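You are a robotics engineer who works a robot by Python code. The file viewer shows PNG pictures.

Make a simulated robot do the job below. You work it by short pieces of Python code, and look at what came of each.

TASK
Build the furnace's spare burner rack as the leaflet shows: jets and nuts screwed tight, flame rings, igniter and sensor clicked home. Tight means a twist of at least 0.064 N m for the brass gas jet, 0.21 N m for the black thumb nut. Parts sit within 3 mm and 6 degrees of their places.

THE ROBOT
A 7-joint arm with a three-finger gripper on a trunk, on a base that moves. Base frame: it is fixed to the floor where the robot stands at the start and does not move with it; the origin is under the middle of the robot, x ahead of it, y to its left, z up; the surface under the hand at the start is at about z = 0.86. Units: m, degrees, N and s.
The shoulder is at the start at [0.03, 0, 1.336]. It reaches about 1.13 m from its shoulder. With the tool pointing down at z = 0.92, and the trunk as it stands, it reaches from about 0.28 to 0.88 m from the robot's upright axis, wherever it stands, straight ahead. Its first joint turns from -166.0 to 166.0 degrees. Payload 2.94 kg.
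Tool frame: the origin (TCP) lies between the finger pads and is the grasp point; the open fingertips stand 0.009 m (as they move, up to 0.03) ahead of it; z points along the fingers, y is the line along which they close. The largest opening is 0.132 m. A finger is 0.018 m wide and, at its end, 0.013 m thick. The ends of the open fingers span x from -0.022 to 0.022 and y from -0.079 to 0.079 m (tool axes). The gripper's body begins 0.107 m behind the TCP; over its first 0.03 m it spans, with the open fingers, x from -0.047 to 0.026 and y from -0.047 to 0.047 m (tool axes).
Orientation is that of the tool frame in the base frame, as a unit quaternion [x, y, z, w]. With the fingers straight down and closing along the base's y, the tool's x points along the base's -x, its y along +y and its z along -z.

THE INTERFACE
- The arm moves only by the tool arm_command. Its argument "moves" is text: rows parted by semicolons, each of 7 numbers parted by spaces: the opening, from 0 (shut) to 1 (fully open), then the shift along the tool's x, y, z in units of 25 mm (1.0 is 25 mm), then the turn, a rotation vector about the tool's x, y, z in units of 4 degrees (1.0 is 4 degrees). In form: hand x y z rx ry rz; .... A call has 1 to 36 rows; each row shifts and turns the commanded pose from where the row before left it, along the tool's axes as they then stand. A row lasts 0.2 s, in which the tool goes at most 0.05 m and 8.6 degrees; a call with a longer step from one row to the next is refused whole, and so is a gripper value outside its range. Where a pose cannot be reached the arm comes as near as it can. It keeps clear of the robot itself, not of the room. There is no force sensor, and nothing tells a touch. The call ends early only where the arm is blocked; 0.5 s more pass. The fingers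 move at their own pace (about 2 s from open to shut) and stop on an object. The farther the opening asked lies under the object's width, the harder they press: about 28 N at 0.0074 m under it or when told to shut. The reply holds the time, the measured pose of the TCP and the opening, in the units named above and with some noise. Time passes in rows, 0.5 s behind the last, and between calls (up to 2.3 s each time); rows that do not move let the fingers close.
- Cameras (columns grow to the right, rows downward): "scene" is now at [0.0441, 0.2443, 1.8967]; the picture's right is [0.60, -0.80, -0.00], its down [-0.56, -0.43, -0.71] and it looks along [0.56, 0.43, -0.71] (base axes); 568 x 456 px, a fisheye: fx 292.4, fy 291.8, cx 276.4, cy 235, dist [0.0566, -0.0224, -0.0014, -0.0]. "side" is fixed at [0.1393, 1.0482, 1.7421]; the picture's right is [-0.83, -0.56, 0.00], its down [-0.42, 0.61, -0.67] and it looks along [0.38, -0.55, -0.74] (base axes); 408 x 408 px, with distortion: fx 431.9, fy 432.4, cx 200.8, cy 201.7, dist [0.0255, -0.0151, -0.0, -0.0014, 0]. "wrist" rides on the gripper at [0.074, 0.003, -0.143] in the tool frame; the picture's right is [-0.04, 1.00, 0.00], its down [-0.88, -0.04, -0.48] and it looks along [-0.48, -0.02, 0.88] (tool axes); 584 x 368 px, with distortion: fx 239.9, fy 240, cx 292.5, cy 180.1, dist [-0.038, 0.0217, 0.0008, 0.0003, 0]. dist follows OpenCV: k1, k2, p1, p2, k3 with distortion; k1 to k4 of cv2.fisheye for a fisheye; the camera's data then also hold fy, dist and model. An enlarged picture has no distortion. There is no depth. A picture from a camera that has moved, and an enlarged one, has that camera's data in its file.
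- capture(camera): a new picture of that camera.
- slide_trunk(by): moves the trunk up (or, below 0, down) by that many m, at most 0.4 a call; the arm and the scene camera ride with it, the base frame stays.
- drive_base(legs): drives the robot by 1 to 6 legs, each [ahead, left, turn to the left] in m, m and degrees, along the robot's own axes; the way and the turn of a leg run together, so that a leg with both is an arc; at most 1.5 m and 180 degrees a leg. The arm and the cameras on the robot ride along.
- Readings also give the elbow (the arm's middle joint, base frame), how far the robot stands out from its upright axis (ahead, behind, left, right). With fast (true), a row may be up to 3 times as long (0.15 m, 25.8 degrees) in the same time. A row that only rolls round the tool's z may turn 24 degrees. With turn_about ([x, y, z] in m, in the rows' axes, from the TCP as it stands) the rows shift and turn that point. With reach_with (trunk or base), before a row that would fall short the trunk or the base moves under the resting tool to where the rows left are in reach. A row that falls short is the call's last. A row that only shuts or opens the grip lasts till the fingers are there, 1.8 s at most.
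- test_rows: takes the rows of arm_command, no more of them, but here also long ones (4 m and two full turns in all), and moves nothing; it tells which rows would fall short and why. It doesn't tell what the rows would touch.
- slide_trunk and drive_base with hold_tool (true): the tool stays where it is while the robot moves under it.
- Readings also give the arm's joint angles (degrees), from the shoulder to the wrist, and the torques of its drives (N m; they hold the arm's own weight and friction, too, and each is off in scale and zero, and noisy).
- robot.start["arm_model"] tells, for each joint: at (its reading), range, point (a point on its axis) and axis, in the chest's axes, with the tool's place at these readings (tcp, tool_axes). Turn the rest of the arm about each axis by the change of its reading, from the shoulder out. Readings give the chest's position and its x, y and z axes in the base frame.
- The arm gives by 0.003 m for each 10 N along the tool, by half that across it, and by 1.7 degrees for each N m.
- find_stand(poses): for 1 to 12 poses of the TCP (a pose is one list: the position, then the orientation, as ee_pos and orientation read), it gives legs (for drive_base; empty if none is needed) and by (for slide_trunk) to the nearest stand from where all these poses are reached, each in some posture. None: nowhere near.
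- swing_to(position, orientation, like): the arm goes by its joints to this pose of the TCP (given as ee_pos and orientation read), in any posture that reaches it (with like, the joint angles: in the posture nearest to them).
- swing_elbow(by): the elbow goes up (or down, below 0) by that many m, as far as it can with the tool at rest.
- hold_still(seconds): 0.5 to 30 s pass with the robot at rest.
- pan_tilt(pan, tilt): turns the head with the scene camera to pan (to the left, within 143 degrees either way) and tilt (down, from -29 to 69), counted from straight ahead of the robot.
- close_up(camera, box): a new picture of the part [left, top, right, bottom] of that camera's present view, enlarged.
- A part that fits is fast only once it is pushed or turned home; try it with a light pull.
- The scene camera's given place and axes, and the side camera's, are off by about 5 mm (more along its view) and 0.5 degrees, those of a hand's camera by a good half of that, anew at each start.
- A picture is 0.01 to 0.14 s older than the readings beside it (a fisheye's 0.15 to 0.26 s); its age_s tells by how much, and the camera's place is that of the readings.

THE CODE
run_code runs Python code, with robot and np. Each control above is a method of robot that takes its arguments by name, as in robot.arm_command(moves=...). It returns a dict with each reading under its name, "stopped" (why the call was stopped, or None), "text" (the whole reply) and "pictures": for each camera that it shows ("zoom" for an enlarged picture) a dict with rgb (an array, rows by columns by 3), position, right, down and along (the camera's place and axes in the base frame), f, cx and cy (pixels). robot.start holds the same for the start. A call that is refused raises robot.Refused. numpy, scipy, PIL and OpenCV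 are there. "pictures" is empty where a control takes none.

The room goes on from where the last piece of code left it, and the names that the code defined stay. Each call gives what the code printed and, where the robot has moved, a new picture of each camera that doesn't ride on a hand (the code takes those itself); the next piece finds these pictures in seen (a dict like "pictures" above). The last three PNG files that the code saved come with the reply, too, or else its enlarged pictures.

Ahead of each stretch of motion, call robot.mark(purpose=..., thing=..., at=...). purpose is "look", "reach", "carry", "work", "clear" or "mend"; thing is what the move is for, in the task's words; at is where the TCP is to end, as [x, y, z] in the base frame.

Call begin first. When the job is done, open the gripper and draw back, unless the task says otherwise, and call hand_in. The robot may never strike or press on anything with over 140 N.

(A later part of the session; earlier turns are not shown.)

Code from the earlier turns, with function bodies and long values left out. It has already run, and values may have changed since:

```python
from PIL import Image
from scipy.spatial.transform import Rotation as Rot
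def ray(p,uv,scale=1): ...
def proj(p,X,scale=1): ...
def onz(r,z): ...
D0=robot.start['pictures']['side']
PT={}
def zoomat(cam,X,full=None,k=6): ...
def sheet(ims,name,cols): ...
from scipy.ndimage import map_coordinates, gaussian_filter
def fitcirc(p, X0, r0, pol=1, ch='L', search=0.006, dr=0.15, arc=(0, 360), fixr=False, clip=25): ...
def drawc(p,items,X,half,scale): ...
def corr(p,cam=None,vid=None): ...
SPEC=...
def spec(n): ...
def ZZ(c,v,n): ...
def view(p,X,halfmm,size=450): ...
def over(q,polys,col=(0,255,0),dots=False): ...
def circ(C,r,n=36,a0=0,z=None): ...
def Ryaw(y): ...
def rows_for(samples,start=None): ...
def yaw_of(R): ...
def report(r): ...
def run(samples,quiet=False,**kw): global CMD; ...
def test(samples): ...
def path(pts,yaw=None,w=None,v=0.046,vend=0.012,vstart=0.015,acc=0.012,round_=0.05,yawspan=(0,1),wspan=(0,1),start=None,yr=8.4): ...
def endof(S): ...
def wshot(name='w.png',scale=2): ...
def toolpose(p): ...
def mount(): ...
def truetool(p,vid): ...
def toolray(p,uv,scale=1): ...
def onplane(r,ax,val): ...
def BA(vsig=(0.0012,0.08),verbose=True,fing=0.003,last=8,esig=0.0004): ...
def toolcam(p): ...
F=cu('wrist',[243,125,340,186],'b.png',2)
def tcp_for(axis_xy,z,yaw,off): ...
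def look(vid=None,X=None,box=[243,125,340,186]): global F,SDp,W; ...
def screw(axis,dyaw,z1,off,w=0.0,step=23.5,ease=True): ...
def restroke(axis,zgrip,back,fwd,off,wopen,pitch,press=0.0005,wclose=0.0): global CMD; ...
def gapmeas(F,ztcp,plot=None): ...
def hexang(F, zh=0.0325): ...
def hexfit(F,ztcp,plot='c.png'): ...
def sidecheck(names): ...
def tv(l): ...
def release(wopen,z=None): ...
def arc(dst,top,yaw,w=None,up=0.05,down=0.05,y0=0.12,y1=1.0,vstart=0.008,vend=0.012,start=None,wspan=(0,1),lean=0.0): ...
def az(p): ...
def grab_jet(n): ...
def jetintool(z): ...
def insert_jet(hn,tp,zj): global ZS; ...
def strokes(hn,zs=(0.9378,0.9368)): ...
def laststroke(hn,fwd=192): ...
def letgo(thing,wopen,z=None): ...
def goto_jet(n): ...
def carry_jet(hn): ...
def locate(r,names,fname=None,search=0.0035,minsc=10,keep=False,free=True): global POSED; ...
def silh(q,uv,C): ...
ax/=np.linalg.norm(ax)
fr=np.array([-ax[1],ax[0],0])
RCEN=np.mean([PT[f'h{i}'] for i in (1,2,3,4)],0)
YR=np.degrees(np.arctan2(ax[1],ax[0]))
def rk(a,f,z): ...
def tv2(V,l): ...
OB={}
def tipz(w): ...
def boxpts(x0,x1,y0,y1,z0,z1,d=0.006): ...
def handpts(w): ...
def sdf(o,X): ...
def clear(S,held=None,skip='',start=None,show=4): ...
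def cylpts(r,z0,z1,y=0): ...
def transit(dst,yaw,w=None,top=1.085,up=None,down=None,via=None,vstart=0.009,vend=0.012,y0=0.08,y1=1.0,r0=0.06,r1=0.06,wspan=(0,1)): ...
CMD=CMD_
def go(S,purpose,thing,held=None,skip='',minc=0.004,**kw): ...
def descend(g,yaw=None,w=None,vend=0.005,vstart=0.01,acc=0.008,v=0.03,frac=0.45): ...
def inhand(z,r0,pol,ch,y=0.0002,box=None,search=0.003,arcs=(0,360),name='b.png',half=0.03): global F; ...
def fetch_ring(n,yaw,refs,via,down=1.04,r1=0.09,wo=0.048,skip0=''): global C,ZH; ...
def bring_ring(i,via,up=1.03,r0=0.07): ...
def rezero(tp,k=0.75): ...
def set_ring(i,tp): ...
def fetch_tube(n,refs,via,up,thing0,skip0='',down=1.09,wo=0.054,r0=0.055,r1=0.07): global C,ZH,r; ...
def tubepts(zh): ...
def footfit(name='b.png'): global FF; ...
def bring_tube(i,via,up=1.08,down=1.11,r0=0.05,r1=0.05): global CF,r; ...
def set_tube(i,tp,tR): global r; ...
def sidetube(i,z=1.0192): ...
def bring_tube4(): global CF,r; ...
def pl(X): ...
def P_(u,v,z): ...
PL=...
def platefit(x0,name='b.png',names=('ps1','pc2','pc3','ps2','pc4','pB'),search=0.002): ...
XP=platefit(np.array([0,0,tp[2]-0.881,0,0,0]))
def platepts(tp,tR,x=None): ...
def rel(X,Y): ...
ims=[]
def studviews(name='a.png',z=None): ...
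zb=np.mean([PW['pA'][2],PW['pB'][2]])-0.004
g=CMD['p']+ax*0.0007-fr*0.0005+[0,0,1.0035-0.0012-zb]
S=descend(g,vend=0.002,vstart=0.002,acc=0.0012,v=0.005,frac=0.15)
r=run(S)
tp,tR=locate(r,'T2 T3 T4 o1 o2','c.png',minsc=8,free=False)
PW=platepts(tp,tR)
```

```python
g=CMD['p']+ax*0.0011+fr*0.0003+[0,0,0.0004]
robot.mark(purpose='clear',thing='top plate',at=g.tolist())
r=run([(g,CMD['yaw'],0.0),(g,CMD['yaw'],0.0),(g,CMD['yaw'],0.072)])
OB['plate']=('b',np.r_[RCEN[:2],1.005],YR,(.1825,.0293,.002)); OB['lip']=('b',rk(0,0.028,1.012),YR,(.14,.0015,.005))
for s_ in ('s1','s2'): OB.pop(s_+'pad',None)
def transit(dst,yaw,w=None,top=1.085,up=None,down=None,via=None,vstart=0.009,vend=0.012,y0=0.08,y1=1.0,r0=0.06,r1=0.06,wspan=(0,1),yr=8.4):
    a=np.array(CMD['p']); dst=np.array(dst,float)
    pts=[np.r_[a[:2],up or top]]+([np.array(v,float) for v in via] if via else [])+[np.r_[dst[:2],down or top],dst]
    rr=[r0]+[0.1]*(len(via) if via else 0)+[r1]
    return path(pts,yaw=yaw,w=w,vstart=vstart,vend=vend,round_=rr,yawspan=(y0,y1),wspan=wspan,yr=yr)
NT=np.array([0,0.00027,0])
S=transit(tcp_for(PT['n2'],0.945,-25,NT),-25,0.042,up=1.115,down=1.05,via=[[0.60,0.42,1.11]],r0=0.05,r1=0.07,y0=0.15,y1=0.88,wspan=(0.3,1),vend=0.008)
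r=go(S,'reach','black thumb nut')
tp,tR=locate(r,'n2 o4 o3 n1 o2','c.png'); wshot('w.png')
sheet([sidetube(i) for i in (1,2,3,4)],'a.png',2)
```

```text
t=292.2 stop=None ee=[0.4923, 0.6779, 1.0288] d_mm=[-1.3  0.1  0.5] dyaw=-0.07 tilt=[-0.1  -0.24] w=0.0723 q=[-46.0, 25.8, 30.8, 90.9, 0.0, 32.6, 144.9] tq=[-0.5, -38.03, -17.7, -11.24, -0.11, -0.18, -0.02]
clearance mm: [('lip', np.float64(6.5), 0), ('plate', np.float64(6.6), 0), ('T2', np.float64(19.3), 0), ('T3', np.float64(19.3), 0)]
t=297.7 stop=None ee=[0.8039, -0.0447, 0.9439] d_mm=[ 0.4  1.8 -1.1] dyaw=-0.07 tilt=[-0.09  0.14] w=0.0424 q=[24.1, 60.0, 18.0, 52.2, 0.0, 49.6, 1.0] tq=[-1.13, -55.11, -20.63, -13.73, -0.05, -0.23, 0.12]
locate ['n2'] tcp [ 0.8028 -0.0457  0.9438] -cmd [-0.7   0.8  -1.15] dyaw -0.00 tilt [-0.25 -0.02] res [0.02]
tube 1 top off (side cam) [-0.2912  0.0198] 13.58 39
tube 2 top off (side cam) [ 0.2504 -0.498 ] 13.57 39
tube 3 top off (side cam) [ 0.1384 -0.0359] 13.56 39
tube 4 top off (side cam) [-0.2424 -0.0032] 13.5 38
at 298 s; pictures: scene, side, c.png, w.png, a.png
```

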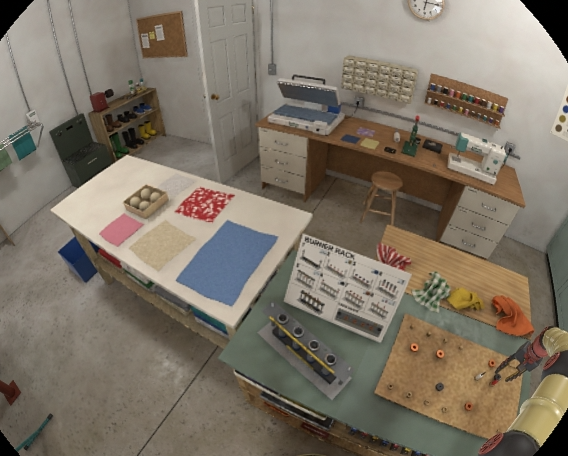

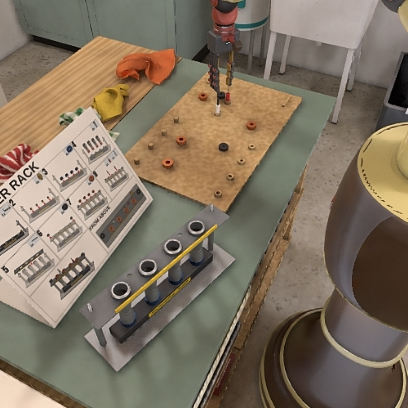

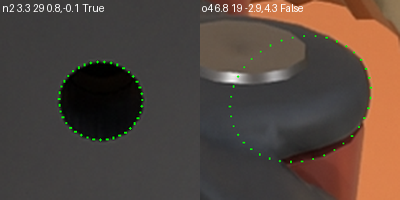

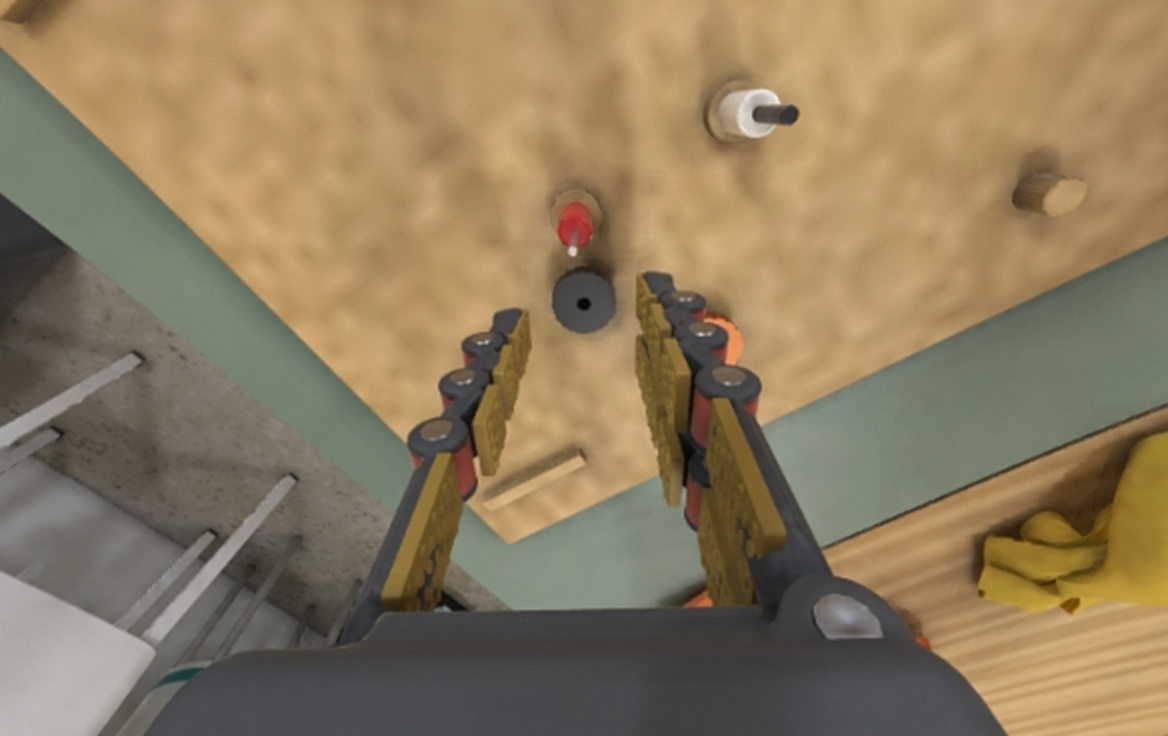

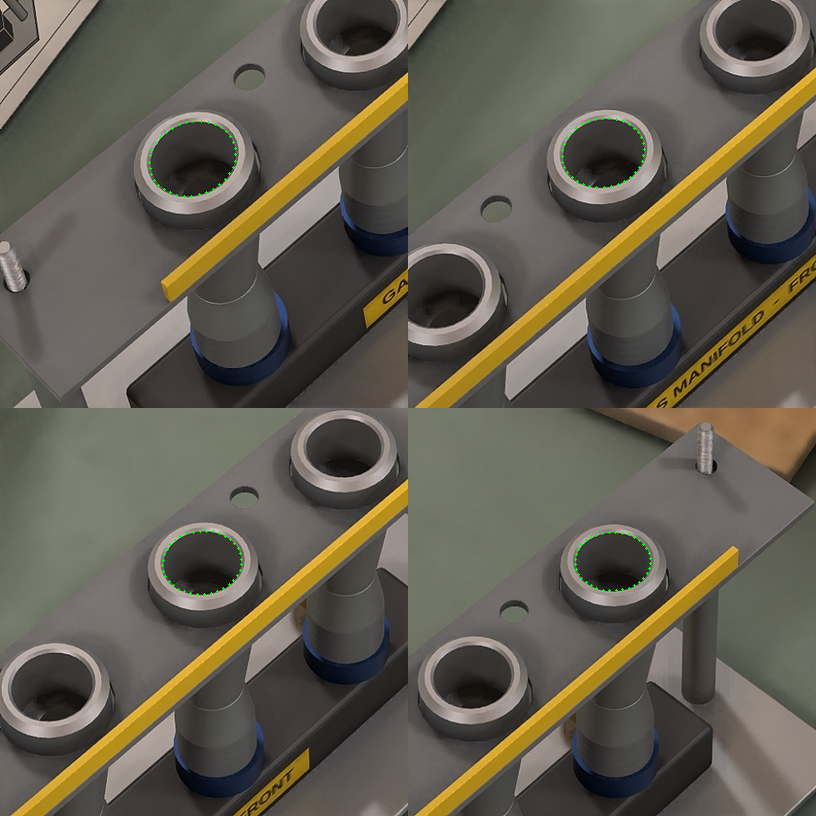

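```python
rezero(tp,k=0.8)
g=tcp_for(PT['n2'],0.9048,-25,NT)
r=go(descend(g)+[(g,-25,0.0)],'reach','black thumb nut',skip='n2',minc=0.003,held=(0.030,np.zeros((0,3))))
ZH=0.0205
C=inhand(ZH,0.0032,1,'L'); del OB['n2']
# rack features from side and scene
PT['g1']=rk(0.07,-0.016,1.007); PT['g2']=rk(-0.07,-0.016,1.007); SPEC['g']=(0.005,-1,'b')
scf=robot.capture(camera='scene')['pictures']['scene']; ims=[]; RAY={}
for cam,full in (('side',corr(D0,'side')),('scene',corr(scf,'scene'))):
    for n in ['T1','T2','T3','T4','g1','g2']:
        p=corr(zoomat(cam,PT[n],full)); r0=spec(n)[0]
        Cc,rr,sc=max((fitcirc(p,PT[n],r0,po,c_,search=0.003,dr=0.03) for po,c_ in([(1,'L')] if n[0]=='T' else [(1,'b'),(-1,'b'),(1,'r')])),key=lambda b:b[2])
        print(cam,n,rel(Cc,PT[n]),round(rr*1e3,2),round(sc)); RAY[cam,n]=(p['position'],(Cc-p['position'])/np.linalg.norm(Cc-p['position']))
        ims.append(drawc(p,[(Cc,rr)],Cc,50,2))
sheet(ims,'a.png',6)
```

```text
clearance mm: [('o4', np.float64(9.1), 1), ('sehold', np.float64(11.7), 3), ('se', np.float64(14.7), 3), ('sepin', np.float64(19.2), 3)]
t=299.6 stop=None ee=[0.8046, -0.0461, 0.905] d_mm=[1.1 0.4 0.2] dyaw=-0.07 tilt=[-0.11  0.02] w=0.0286 q=[24.2, 64.1, 18.0, 49.7, 0.0, 48.1, 1.0] tq=[0.22, -53.57, -20.58, -13.82, -0.11, -0.17, 0.0]
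in hand [ 0.3   0.23 20.5 ] r 3.28 score 30
side T1 [-0.35 -0.05  0.  ] 13.59 38
side T2 [-0.27 -0.11  0.  ] 13.56 38
side T3 [-0.3  -0.13  0.  ] 13.54 38
side T4 [-0.4   0.04  0.  ] 13.53 38
side g1 [-1.03 -0.97  0.  ] 5.29 21
side g2 [-1.1  -0.64  0.  ] 5.34 18
scene T1 [-0.32  0.29  0.  ] 13.5 33
scene T2 [-0.27  0.24  0.  ] 13.5 34
scene T3 [-0.2   0.15  0.  ] 13.51 36
scene T4 [-0.5   0.54  0.  ] 13.59 36
scene g1 [-0.29 -0.48  0.  ] 5.21 19
scene g2 [-0.51 -0.29  0.  ] 5.18 23
at 300 s; pictures: scene, side, b.png, a.png
```

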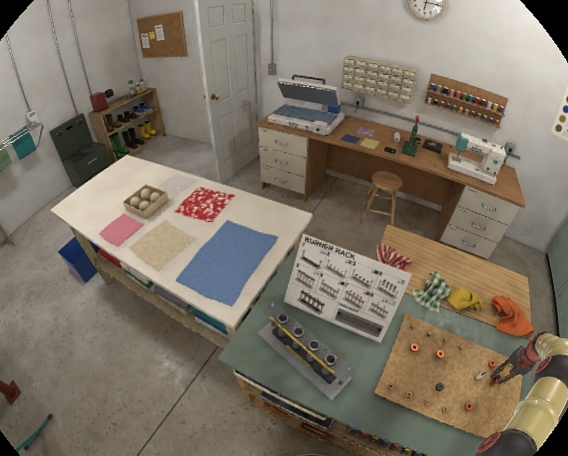

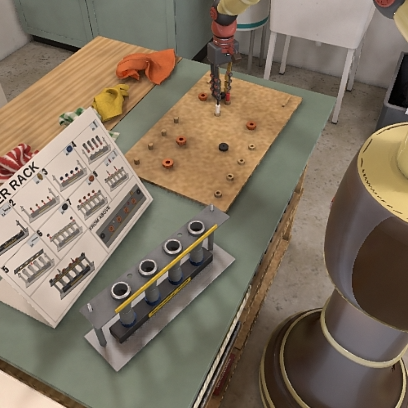

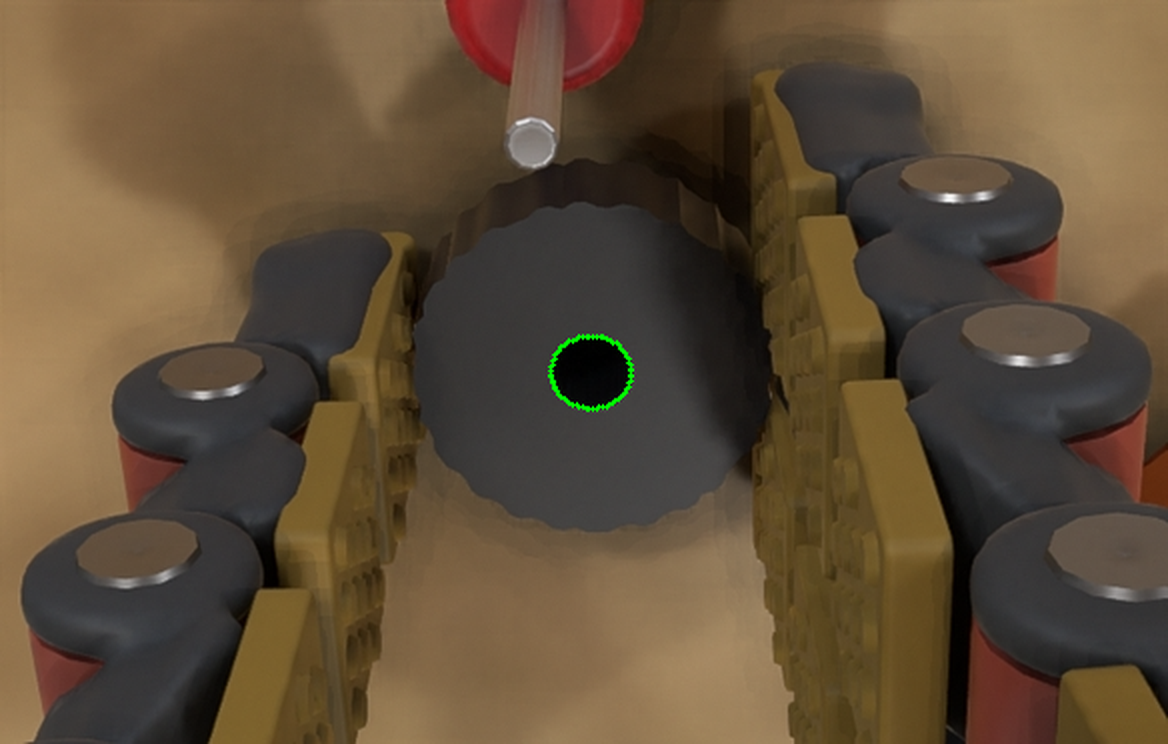

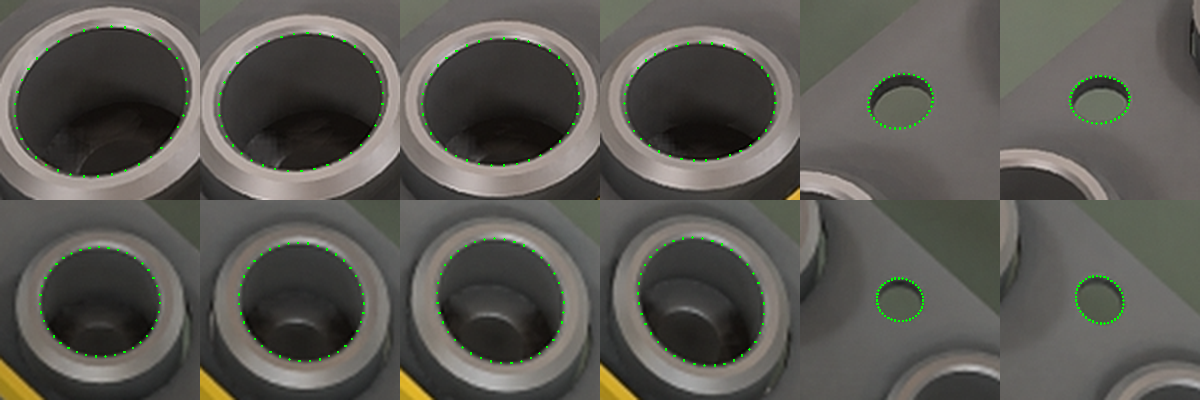

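```python
PT['g1']=rk(0.07-0.0004,-0.0163,1.008); PT['g2']=rk(-0.07-0.0005,-0.0162,1.008)
NUT=(0.029,cylpts(0.015,0.0205,0.0355))
y=az(PT['s2'])+165
hov=tcp_for(PT['s2'],1.030+0.0355+0.012,y,C)
S=transit(hov,y,0.0,up=1.07,down=1.135,via=[[0.62,0.27,1.125]],r0=0.07,r1=0.045,y0=0.16,y1=0.97,vstart=0.008,vend=0.005,yr=13)
print(len(S),test(S))
try: r=go(S,'carry','black thumb nut',NUT)
except robot.Refused as e: print('refused',e)
else:
    tp,tR=locate(r,'T1 T2 T3 T4','c.png'); wshot('w.png'); C=inhand(ZH,0.0032,1,'L')
    print('nut - stud',(tp+tR@np.r_[C[:2],ZH+0.015]-PT['s2'])*1000)
```

```text
22 every row is in reach
clearance mm: [('sehold', np.float64(11.4), 0), ('se', np.float64(14.3), 0), ('o4', np.float64(15.6), 0), ('s2', np.float64(16.7), 21)]
refused row 5 steps farther than a row can; nothing moved
at 300 s; pictures: scene, side
```

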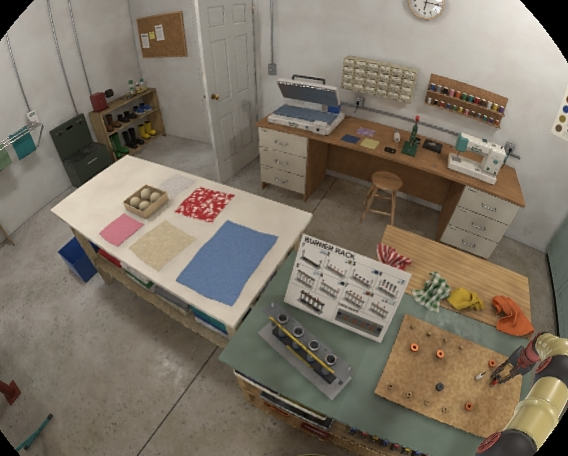

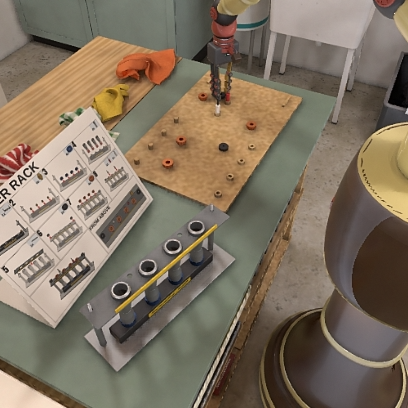

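```python
S=transit(hov,y,0.0,up=1.07,down=1.135,via=[[0.62,0.27,1.125]],r0=0.07,r1=0.045,y0=0.14,y1=1.0,vstart=0.012,vend=0.006,yr=8.5)
print(len(S))
r=go(S,'carry','black thumb nut',NUT)
tp,tR=locate(r,'T1 T2 T3 T4','c.png'); wshot('w.png'); C=inhand(ZH,0.0032,1,'L')
print('nut - stud',(tp+tR@np.r_[C[:2],ZH+0.015]-PT['s2'])*1000)
```

```text
31
clearance mm: [('sehold', np.float64(11.4), 0), ('se', np.float64(14.3), 0), ('o4', np.float64(15.6), 0), ('s2', np.float64(16.7), 30)]
t=306.9 stop=None ee=[0.481, 0.5086, 1.0782] d_mm=[ 1.6 -1.6  0.7] dyaw=-0.25 tilt=[-0.19 -0.26] w=0.0286 q=[-32.2, 6.9, 36.9, 107.4, -0.2, 28.9, -164.6] tq=[-0.63, -28.6, -15.36, -9.74, -0.23, -0.29, 0.08]
locate ['T2', 'T3', 'T4'] tcp [0.4805 0.5085 1.0776] -cmd [ 1.11 -1.72  0.15] dyaw -0.22 tilt [-0.08 -0.11] res [0.02 0.1  0.08]
in hand [ 0.28  0.23 20.5 ] r 3.27 score 22
nut - stud [ 1.0392 -1.8027 12.4457]
at 307 s; pictures: scene, side, c.png, w.png, b.png
```

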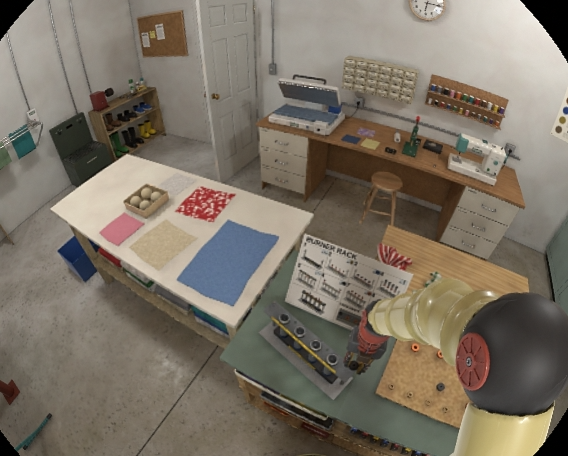

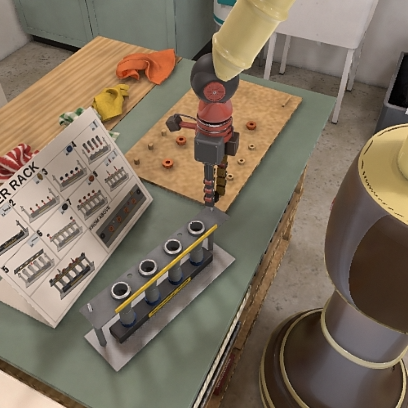

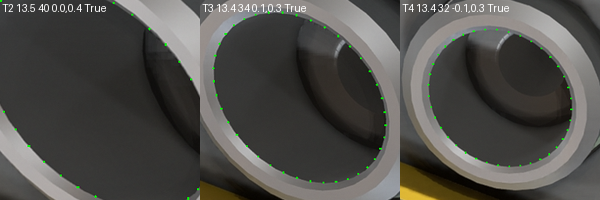

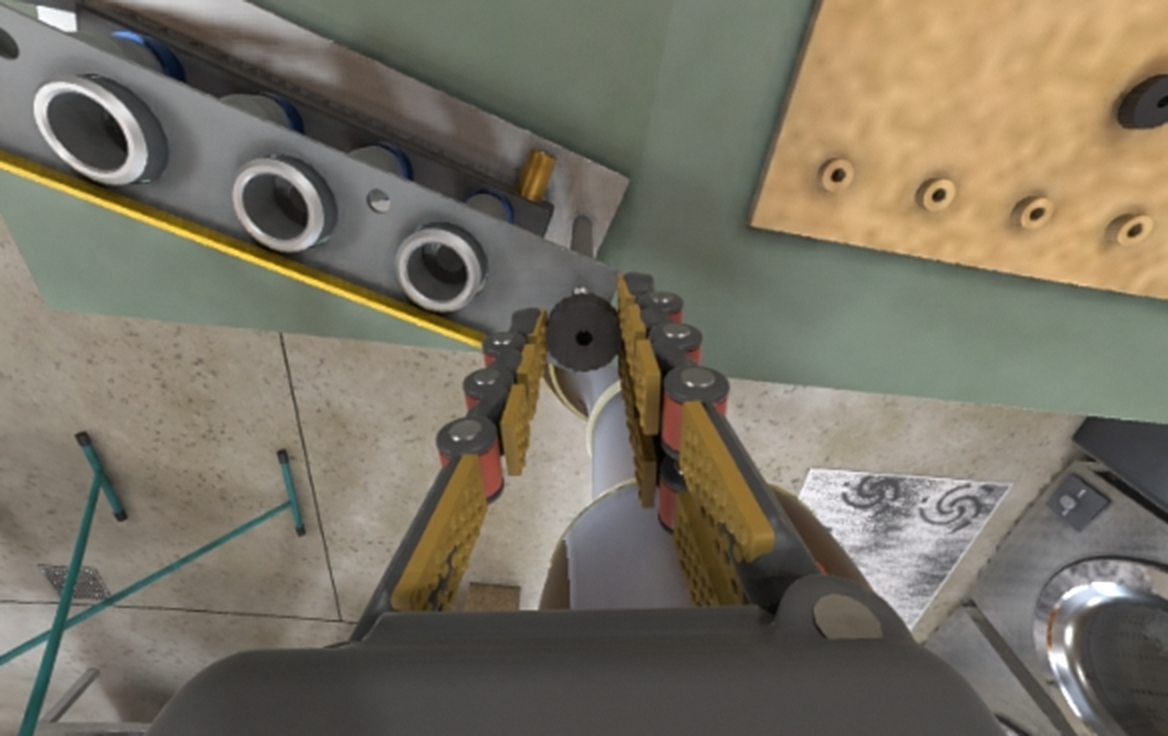

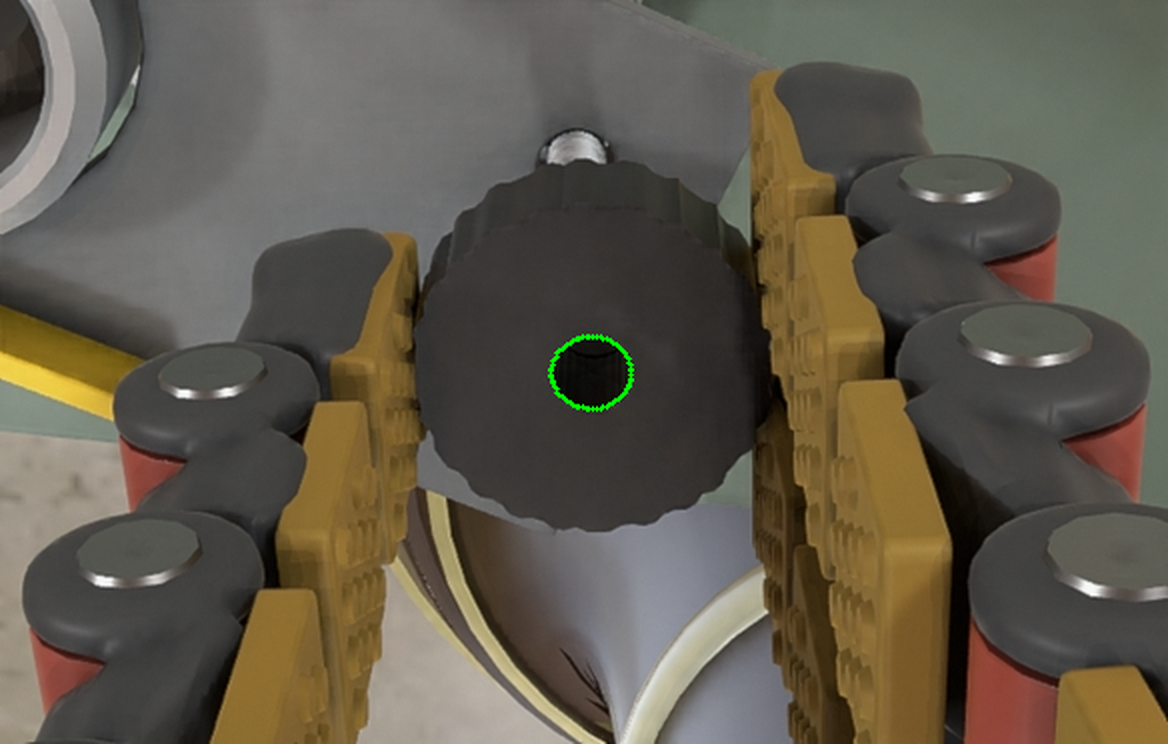

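```python
print('stud foot seen',(onz(ray(POSED(F),(576,129),2),1.008)-PT['s2'])*1000, 'expected', (Ryaw(CMD['yaw'])[:,0]*3.4).round(2))
def aim(target,local,tp,tR,z,k=1.0):
    """commanded place that brings the held point (tool frame) over target, at height z"""
    e=np.r_[target[:2],z]-(tp+tR@local); return CMD['p']+np.r_[e[:2]*k,e[2]]
NB=np.r_[C[:2],ZH+0.015]
g=aim(PT['s2'],NB,tp,tR,1.032)
robot.mark(purpose='carry',thing='black thumb nut',at=g.tolist())
r=run(descend(g,vend=0.002,vstart=0.003,acc=0.002,v=0.006,frac=0.4))
tp,tR=locate(r,'T2 T3 T4'); print('nut - stud',(tp+tR@NB-PT['s2'])*1000)
SDp=corr(zoomat('side',PT['s2'],corr(D0,'side'))); Image.fromarray(view(SDp,PT['s2'],35,800)['rgb']).save('a.png')
```

```text
stud foot seen [  3.9392   0.8687 -21.7   ] expected [3.24 1.02 0.  ]
t=307.9 stop=None ee=[0.4782, 0.5113, 1.0687] d_mm=[-0.2 -0.8  1.3] dyaw=-0.25 tilt=[-0.19 -0.26] w=0.0286 q=[-32.6, 7.7, 37.5, 107.1, -0.2, 27.8, -164.2] tq=[-0.23, -29.23, -14.87, -9.66, -0.08, -0.18, 0.09]
locate ['T2', 'T3', 'T4'] tcp [0.4784 0.5107 1.0677] -cmd [ 0.03 -1.35  0.36] dyaw -0.18 tilt [-0.09 -0.14] res [0.01 0.08 0.07]
nut - stud [-1.087   0.3522  2.5107]
at 308 s; pictures: scene, side, a.png
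```

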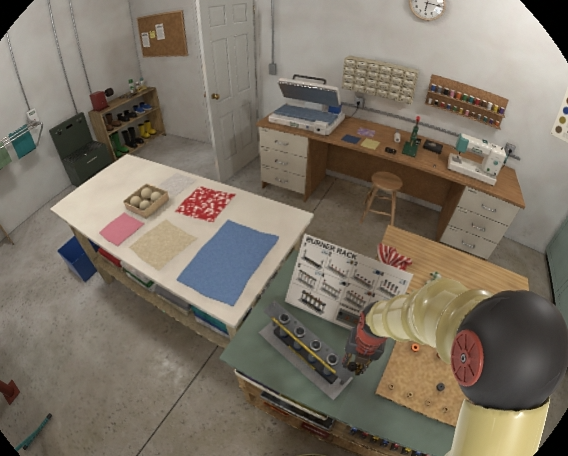

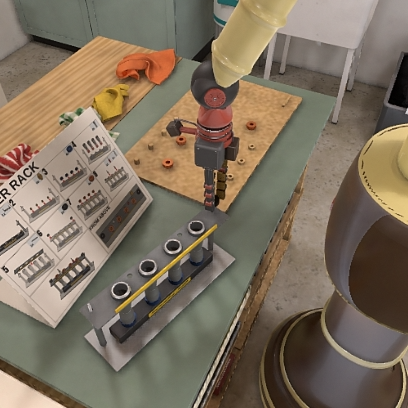

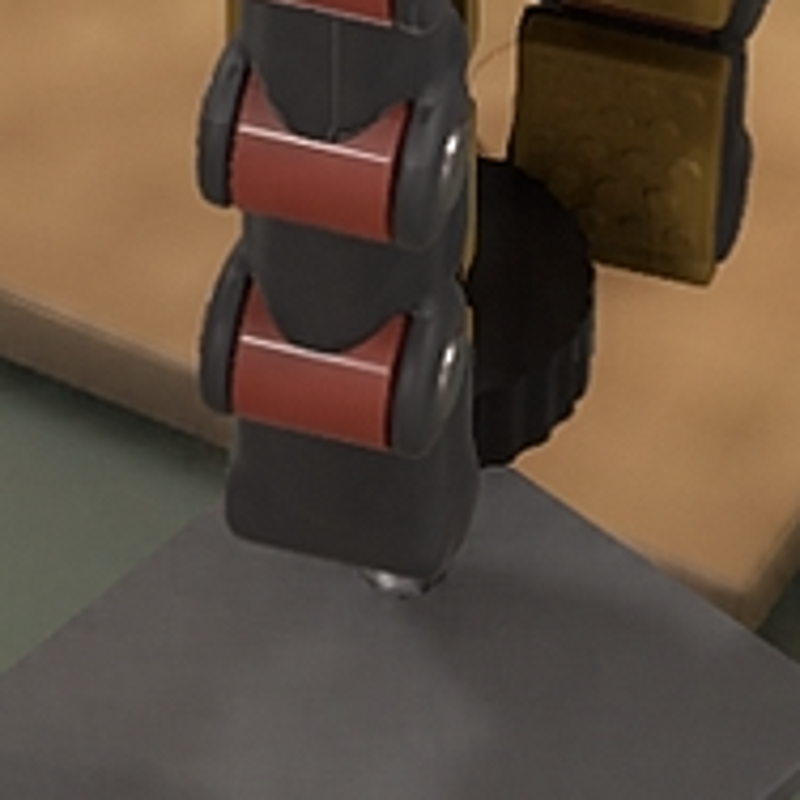

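```python
g=aim(PT['s2'],NB,tp,tR,1.025,k=0.8)
S=[(np.r_[g[:2],CMD['p'][2]-0.001],CMD['yaw'],0.0),(g+[0,0,0.0045],CMD['yaw'],0.0),(g+[0,0,0.002],CMD['yaw'],0.0),(g,CMD['yaw'],0.0)]
robot.mark(purpose='carry',thing='black thumb nut',at=g.tolist())
r=run(S)
tp,tR=locate(r,'T2 T3 T4',free=False); C2=inhand(ZH,0.0032,1,'L'); print('nut - stud',(tp+tR@NB-PT['s2'])*1000)
```

```text
t=308.9 stop=None ee=[0.4805, 0.5102, 1.0607] d_mm=[ 1.2 -1.6  0.6] dyaw=-0.25 tilt=[-0.08 -0.24] w=0.0286 q=[-32.6, 8.5, 37.9, 106.7, -0.3, 26.9, -164.1] tq=[-0.91, -29.3, -15.02, -10.26, 0.05, -0.22, -0.07]
locate ['T2', 'T3', 'T4'] tcp [0.48   0.5108 1.0604] -cmd [ 0.72 -0.93  0.21] dyaw -0.21 tilt [-0.11 -0.22] res [0.01 0.11 0.11]
in hand [ 0.34  0.22 20.5 ] r 3.28 score 17
nut - stud [ 0.4549  0.4391 -4.8434]
at 309 s; pictures: scene, side, b.png
```

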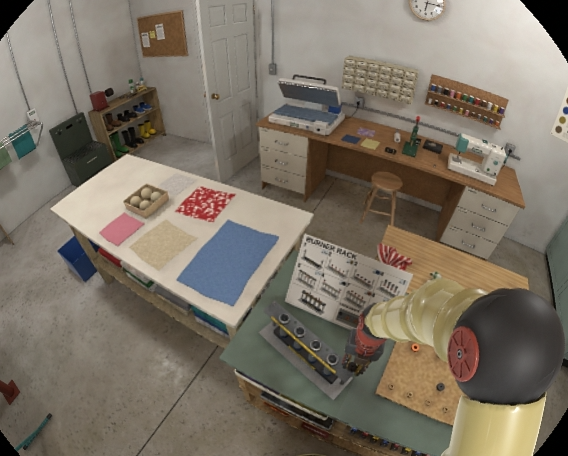

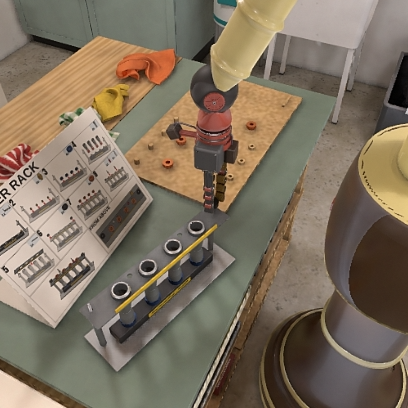

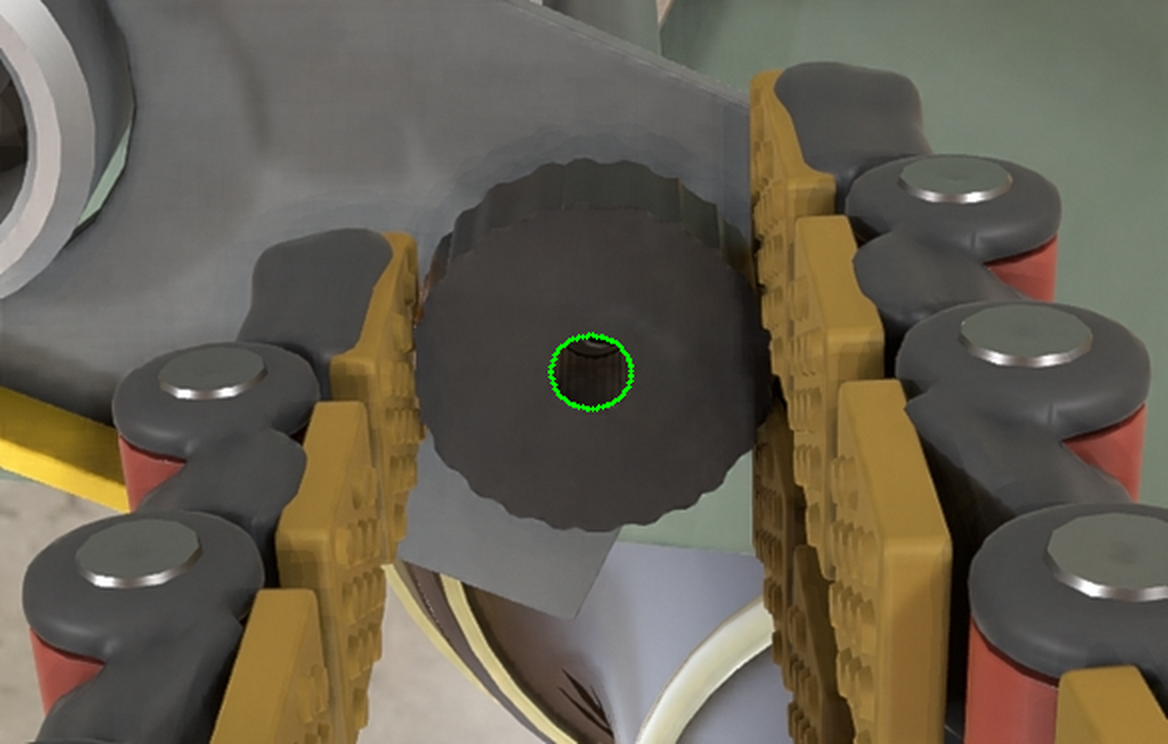

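```python
CMD['p']=CMD['p']+[0,0,0]
for step in (0.008,0.0085):
    z0=tp[2]; g=CMD['p']-[0.0002,0.0002,step]
    robot.mark(purpose='carry',thing='black thumb nut',at=g.tolist())
    r=run([(CMD['p']+(g-CMD['p'])*u,CMD['yaw'],0.0) for u in (0.35,0.7,1)])
    tp,tR=locate(r,'T2 T3 T4',free=False); print('went %.1f mm'%((z0-tp[2])*1e3),'nut - stud',(tp+tR@NB-PT['s2'])*1000,'bottom z',(tp+tR@NB)[2])
    if z0-tp[2]<step-0.0015: break
inhand(ZH,0.0032,1,'L')
```

```text
t=309.8 stop=None ee=[0.4799, 0.5095, 1.054] d_mm=[ 0.8 -2.1  1.9] dyaw=-0.25 tilt=[-0.08 -0.24] w=0.0286 q=[-32.6, 9.2, 38.4, 106.4, -0.4, 26.1, -164.1] tq=[-1.01, -29.13, -14.51, -8.88, 0.09, -0.05, -0.05]
locate ['T2', 'T3', 'T4'] tcp [0.4799 0.5106 1.0531] -cmd [ 0.87 -0.97  0.93] dyaw -0.17 tilt [-0.05 -0.24] res [0.02 0.12 0.12]
went 7.3 mm nut - stud [  0.4387   0.1824 -12.1237] bottom z 1.0175762632352083
t=310.6 stop=None ee=[0.4801, 0.5098, 1.0484] d_mm=[ 1.2 -1.6  4.8] dyaw=-0.25 tilt=[-0.08 -0.24] w=0.0286 q=[-32.5, 9.7, 38.7, 106.1, -0.3, 25.5, -164.2] tq=[-1.15, -23.08, -12.11, -7.19, 0.08, 0.0, -0.1]
locate ['T2', 'T3', 'T4'] tcp [0.4802 0.5104 1.0479] -cmd [ 1.38 -0.97  4.28] dyaw -0.11 tilt [ 0.02 -0.12] res [0.03 0.1  0.11]
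went 5.1 mm nut - stud [  0.7984   0.0624 -17.2724] bottom z 1.0124275674425354
in hand [ 2.84 -2.54 20.5 ] r 2.95 score 4
at 311 s; pictures: scene, side, b.png
```

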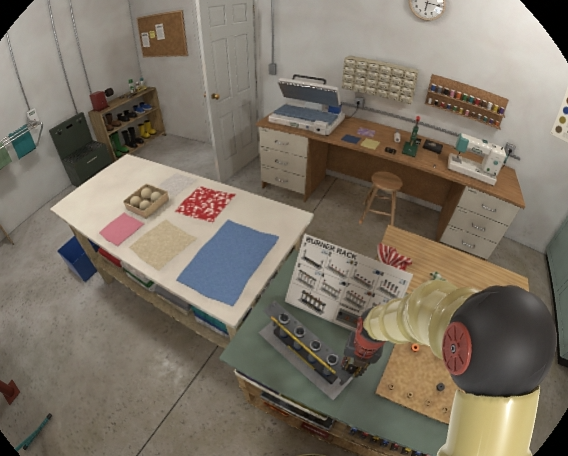

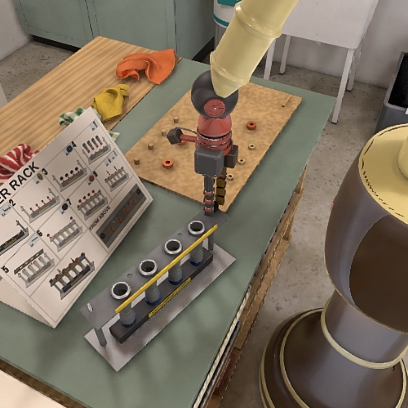

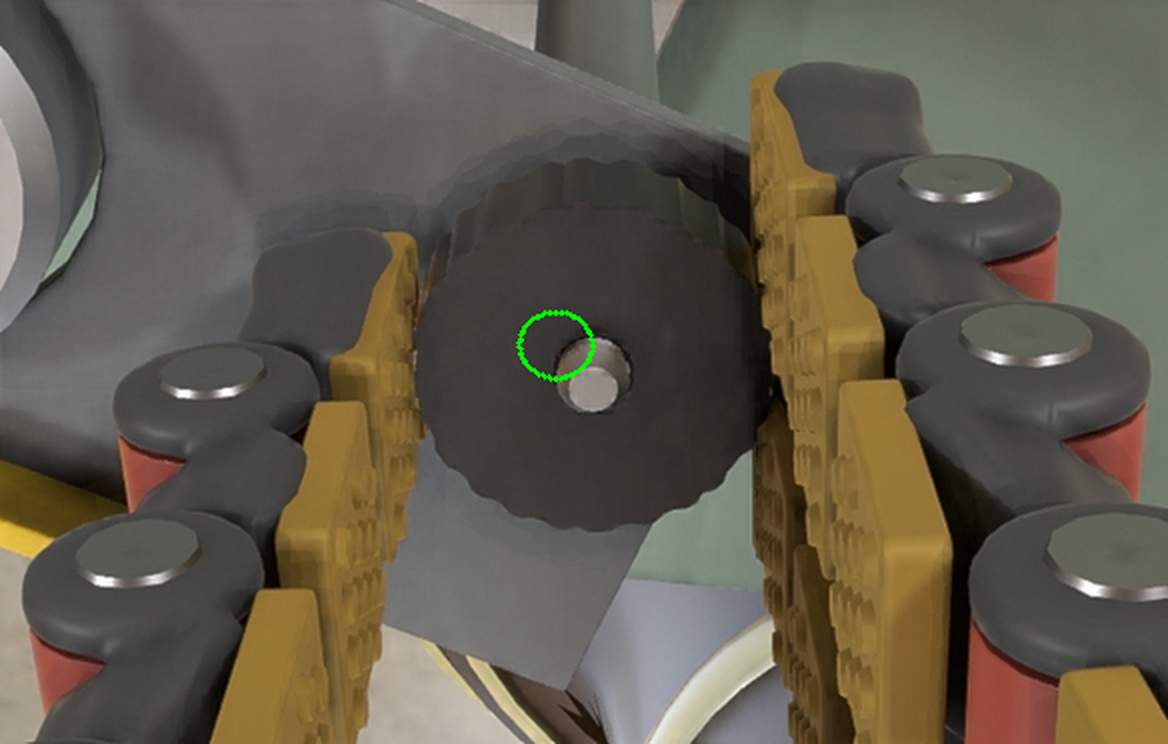

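```python
def nutmeas(zh,name='b.png'):
    global F
    F=robot.close_up(camera='wrist',box=[252,142,332,193])['pictures']['zoom']; q=toolcam(F)
    Cs,rs_,ss=max((fitcirc(q,[0.0003-0.48*pr,0.0002,zh],0.0021,po,'L',search=0.0015,dr=0.03) for po in (-1,1) for pr in (0.003,0.006)),key=lambda b:b[2]-200*abs(b[1]-0.00215)*1e3)
    Cn,rn,sn=max((fitcirc(q,[0.0003,0.0002,zh],0.0033,po,'L',search=0.0012,dr=0.01,arc=(-110,110),fixr=True) for po in (1,)),key=lambda b:b[2])
    t,_=mount(); pr=(Cn[0]-Cs[0])/((t[0]-Cs[0])/(zh-t[2]))
    # knurl phase from the outline on the far side of the top face
    g=gaussian_filter(F['rgb'].astype(float).mean(2),0.8); th=np.radians(np.arange(125,235,0.5)); rr=np.arange(0.0135,0.0162,0.00003)
    P=Cn+np.stack([np.cos(th)[:,None]*rr,np.sin(th)[:,None]*rr,0*th[:,None]*rr],-1); uv=proj(q,P.reshape(-1,3)); V=map_coordinates(g,uv[:,::-1].T,order=1).reshape(len(th),-1)
    e=rr[np.abs(np.gradient(gaussian_filter(V,(0.8,2)),axis=1)).argmax(1)]; e=np.clip(e-np.polyval(np.polyfit(th,e,2),th),-3e-4,3e-4)
    amp={n:(e*np.exp(-1j*n*th)).mean()*2e3 for n in range(16,30)}; n=KN[0] or max(amp,key=lambda n:abs(amp[n])); ph=np.degrees(-np.angle(amp[n]))/n
    print('stud stands %.2f mm over the nut; centre %s; teeth %d amp %.2f phase in tool %.1f, in room %.1f (of %.1f)'%(pr*1e3,(Cn[:2]*1e3).round(2),n,abs(amp[n]),ph%(360/n),(CMD['yaw']-ph)%(360/n),360/n))
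    over(q,[circ(Cs,rs_,24),circ(Cn,rn,24)],dots=True).resize((1168,744),Image.LANCZOS).save(name); return pr
KN=[None]
nutmeas(ZH,'a.png')
CMD['p'][:2]+=[0.0008,-0.001]
NT=np.array([0.0003,0.00025,0]); AXN=CMD['p']+Ryaw(CMD['yaw'])@NT; print('axis - stud',(AXN-PT['s2'])[:2]*1e3)
AXN=PT['s2']+[0.0002,0.0001,0]
S=screw(AXN,-330,1.0479-0.0038,NT)
clear([(p-[0,0,-0.0025],y_,0.029) for p,y_,w_ in S],skip='s2 s2post')
clear([(np.r_[p[:2],1.0435],y_,0.038) for p,y_,w_ in S],skip='s2 s2post',start={'p':np.r_[CMD['p'][:2],1.0435],'yaw':CMD['yaw'],'w':0.038})
robot.mark(purpose='work',thing='black thumb nut',at=S[-1][0].tolist())
r=run(S)
nutmeas(ZH)
```

```text
stud stands 3.66 mm over the nut; centre [0.57 0.27]; teeth 25 amp 0.21 phase in tool 6.2, in room 4.0 (of 14.4)
axis - stud [0.2332 0.0993]
clearance mm: [('plate', np.float64(7.3), 0), ('T4', np.float64(9.9), 6), ('lip', np.float64(12.6), 5), ('T3', np.float64(73.0), 7)]
clearance mm: [('plate', np.float64(6.1), 11), ('T4', np.float64(6.2), 7), ('lip', np.float64(9.1), 5), ('T3', np.float64(68.6), 7)]
t=314.0 stop=None ee=[0.4782, 0.5096, 1.0475] d_mm=[-1.4 -0.6  3.4] dyaw=-0.10 tilt=[ 0.09 -0.21] w=0.0286 q=[-32.6, 9.3, 39.8, 105.3, -0.5, 25.7, 165.8] tq=[-2.03, -23.37, -11.91, -8.96, 0.25, -0.74, -0.04]
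stud stands 6.04 mm over the nut; centre [1.09 0.4 ]; teeth 26 amp 0.18 phase in tool 13.1, in room 6.6 (of 13.8)
at 314 s; pictures: scene, side, a.png, b.png
```

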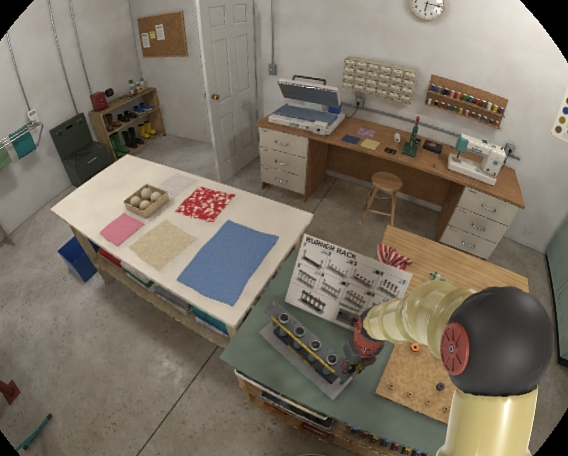

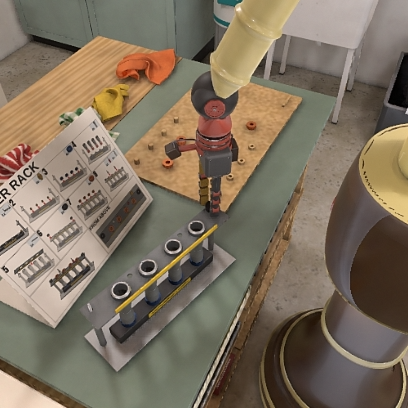

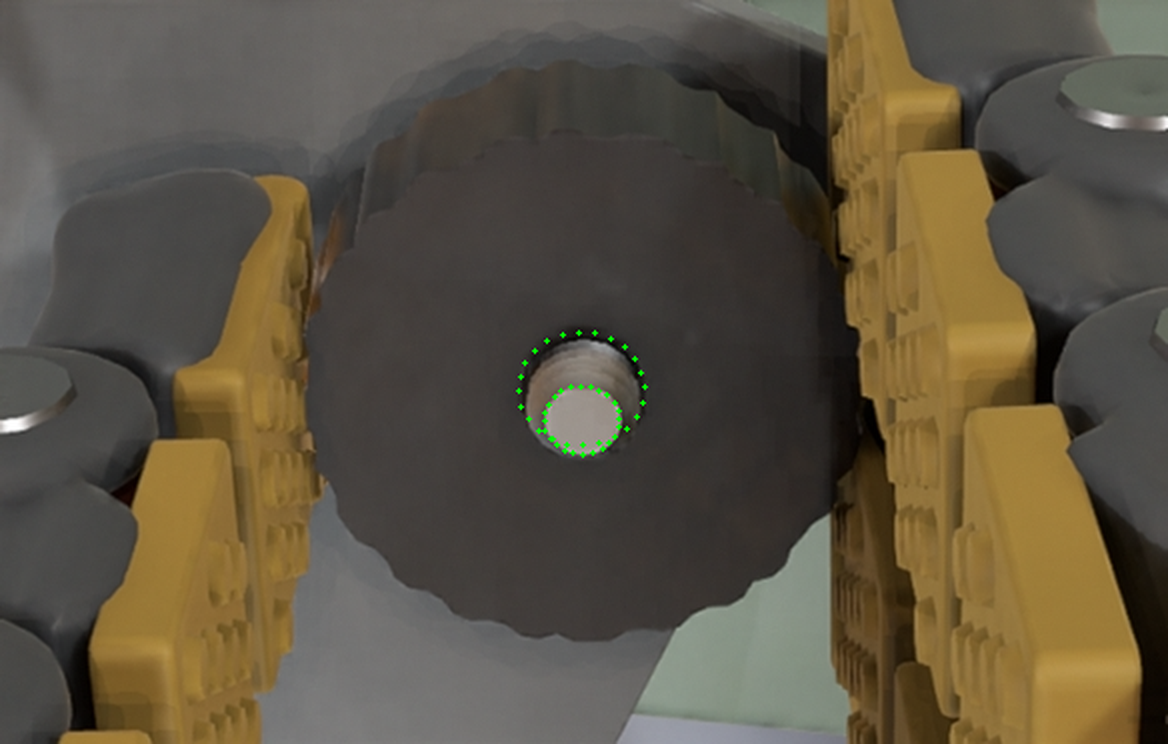

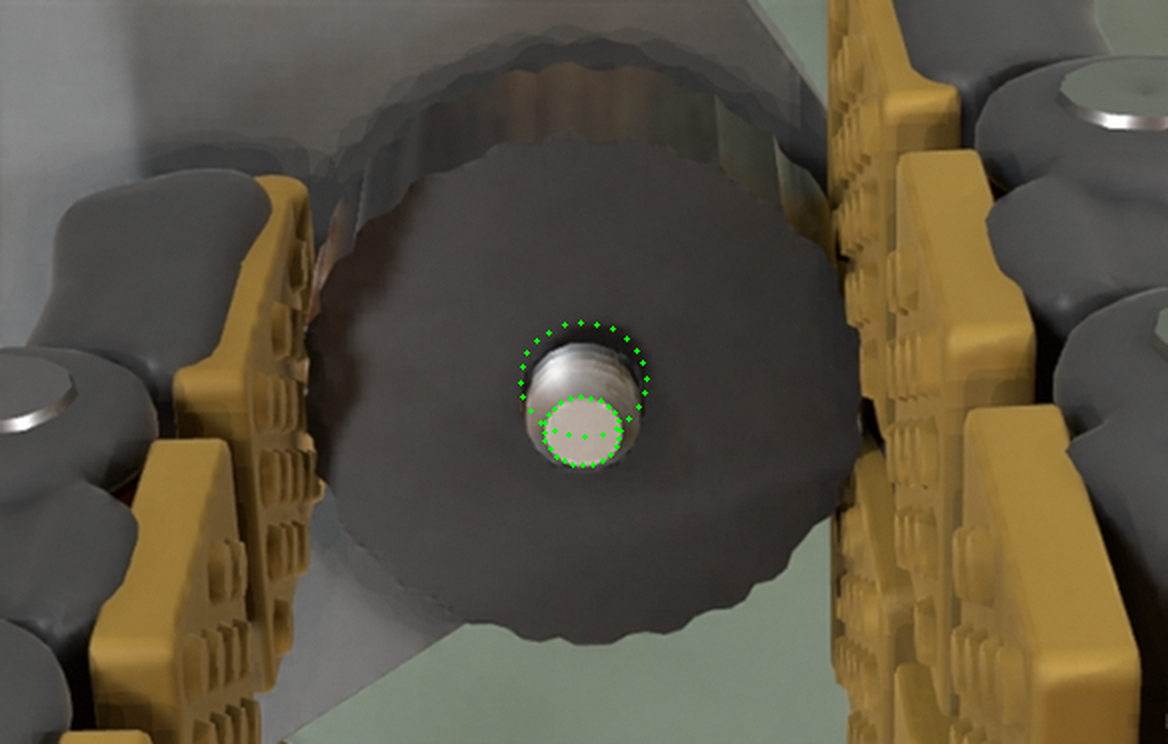

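```python
def nutmeas(zh,name='b.png',Fin=None):
    global F
    F=Fin or robot.close_up(camera='wrist',box=[252,142,332,193])['pictures']['zoom']; q=toolcam(F)
    Cs,rs_,ss=max((fitcirc(q,[0.0003-0.48*pr,0.0002,zh],0.0021,po,'L',search=0.0015,dr=0.03) for po in (-1,1) for pr in (0.003,0.006)),key=lambda b:b[2]-200*abs(b[1]-0.00215)*1e3)
    g=gaussian_filter(F['rgb'].astype(float),(0.7,0.7,0)); th=np.radians(np.arange(115,245,0.5)); rr=np.arange(0.0125,0.0172,0.00003); C0=np.array([0,Cs[1],zh])
    P=C0+np.stack([np.cos(th)[:,None]*rr,np.sin(th)[:,None]*rr,0*th[:,None]*rr],-1); uv=proj(q,P.reshape(-1,3))
    G=np.sqrt(sum(np.gradient(gaussian_filter(map_coordinates(g[...,c],uv[:,::-1].T,order=1).reshape(len(th),-1),(0.6,2)),axis=1)**2 for c in range(3)))
    G=np.tanh(G/1.0); best=(0,)
    for n in ([KN[0]] if KN[0] else range(22,29)):
        for ph in np.arange(0,360/n,0.5):
            for dx in np.arange(-0.0018,0.0018,0.00005):
                e=0.01483+dx*np.cos(th)+0.00018*np.cos(n*(th-np.radians(ph)))
                s=map_coordinates(G,[np.arange(len(th)),(e-rr[0])/0.00003],order=1).mean()
                if s>best[0]: best=(s,n,ph,dx,e)
    s,n,ph,dx,e=best; t,_=mount(); pr=(dx-Cs[0])/((t[0]-Cs[0])/(zh-t[2]))
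    print('stud stands %.2f mm over the nut; centre x %.2f; teeth %d score %.2f phase in tool %.1f, in room %.1f (of %.1f)'%(pr*1e3,dx*1e3,n,s,ph,(CMD['yaw']-ph)%(360/n),360/n))
    over(q,[circ(Cs,rs_,24),(C0+np.c_[e*np.cos(th),e*np.sin(th),0*th])[::3]],dots=True).resize((1168,744),Image.LANCZOS).save(name); return pr
nutmeas(ZH)
tp,tR=locate(r,'T1 T2 T3 T4 g2',free=False)
SDp=corr(zoomat('side',PT['s2'],corr(D0,'side'))); Image.fromarray(view(SDp,PT['s2']-[0,0,.01],35,800)['rgb']).save('a.png')
```

```text
stud stands 4.23 mm over the nut; centre x 0.20; teeth 24 score 0.89 phase in tool 14.0, in room 3.4 (of 15.0)
locate ['T3', 'T4'] tcp [0.4801 0.5102 1.0467] -cmd [0.5  0.06 2.56] dyaw 0.12 tilt [-0.02 -0.06] res [0.15 0.19]
at 314 s; pictures: b.png, a.png
```

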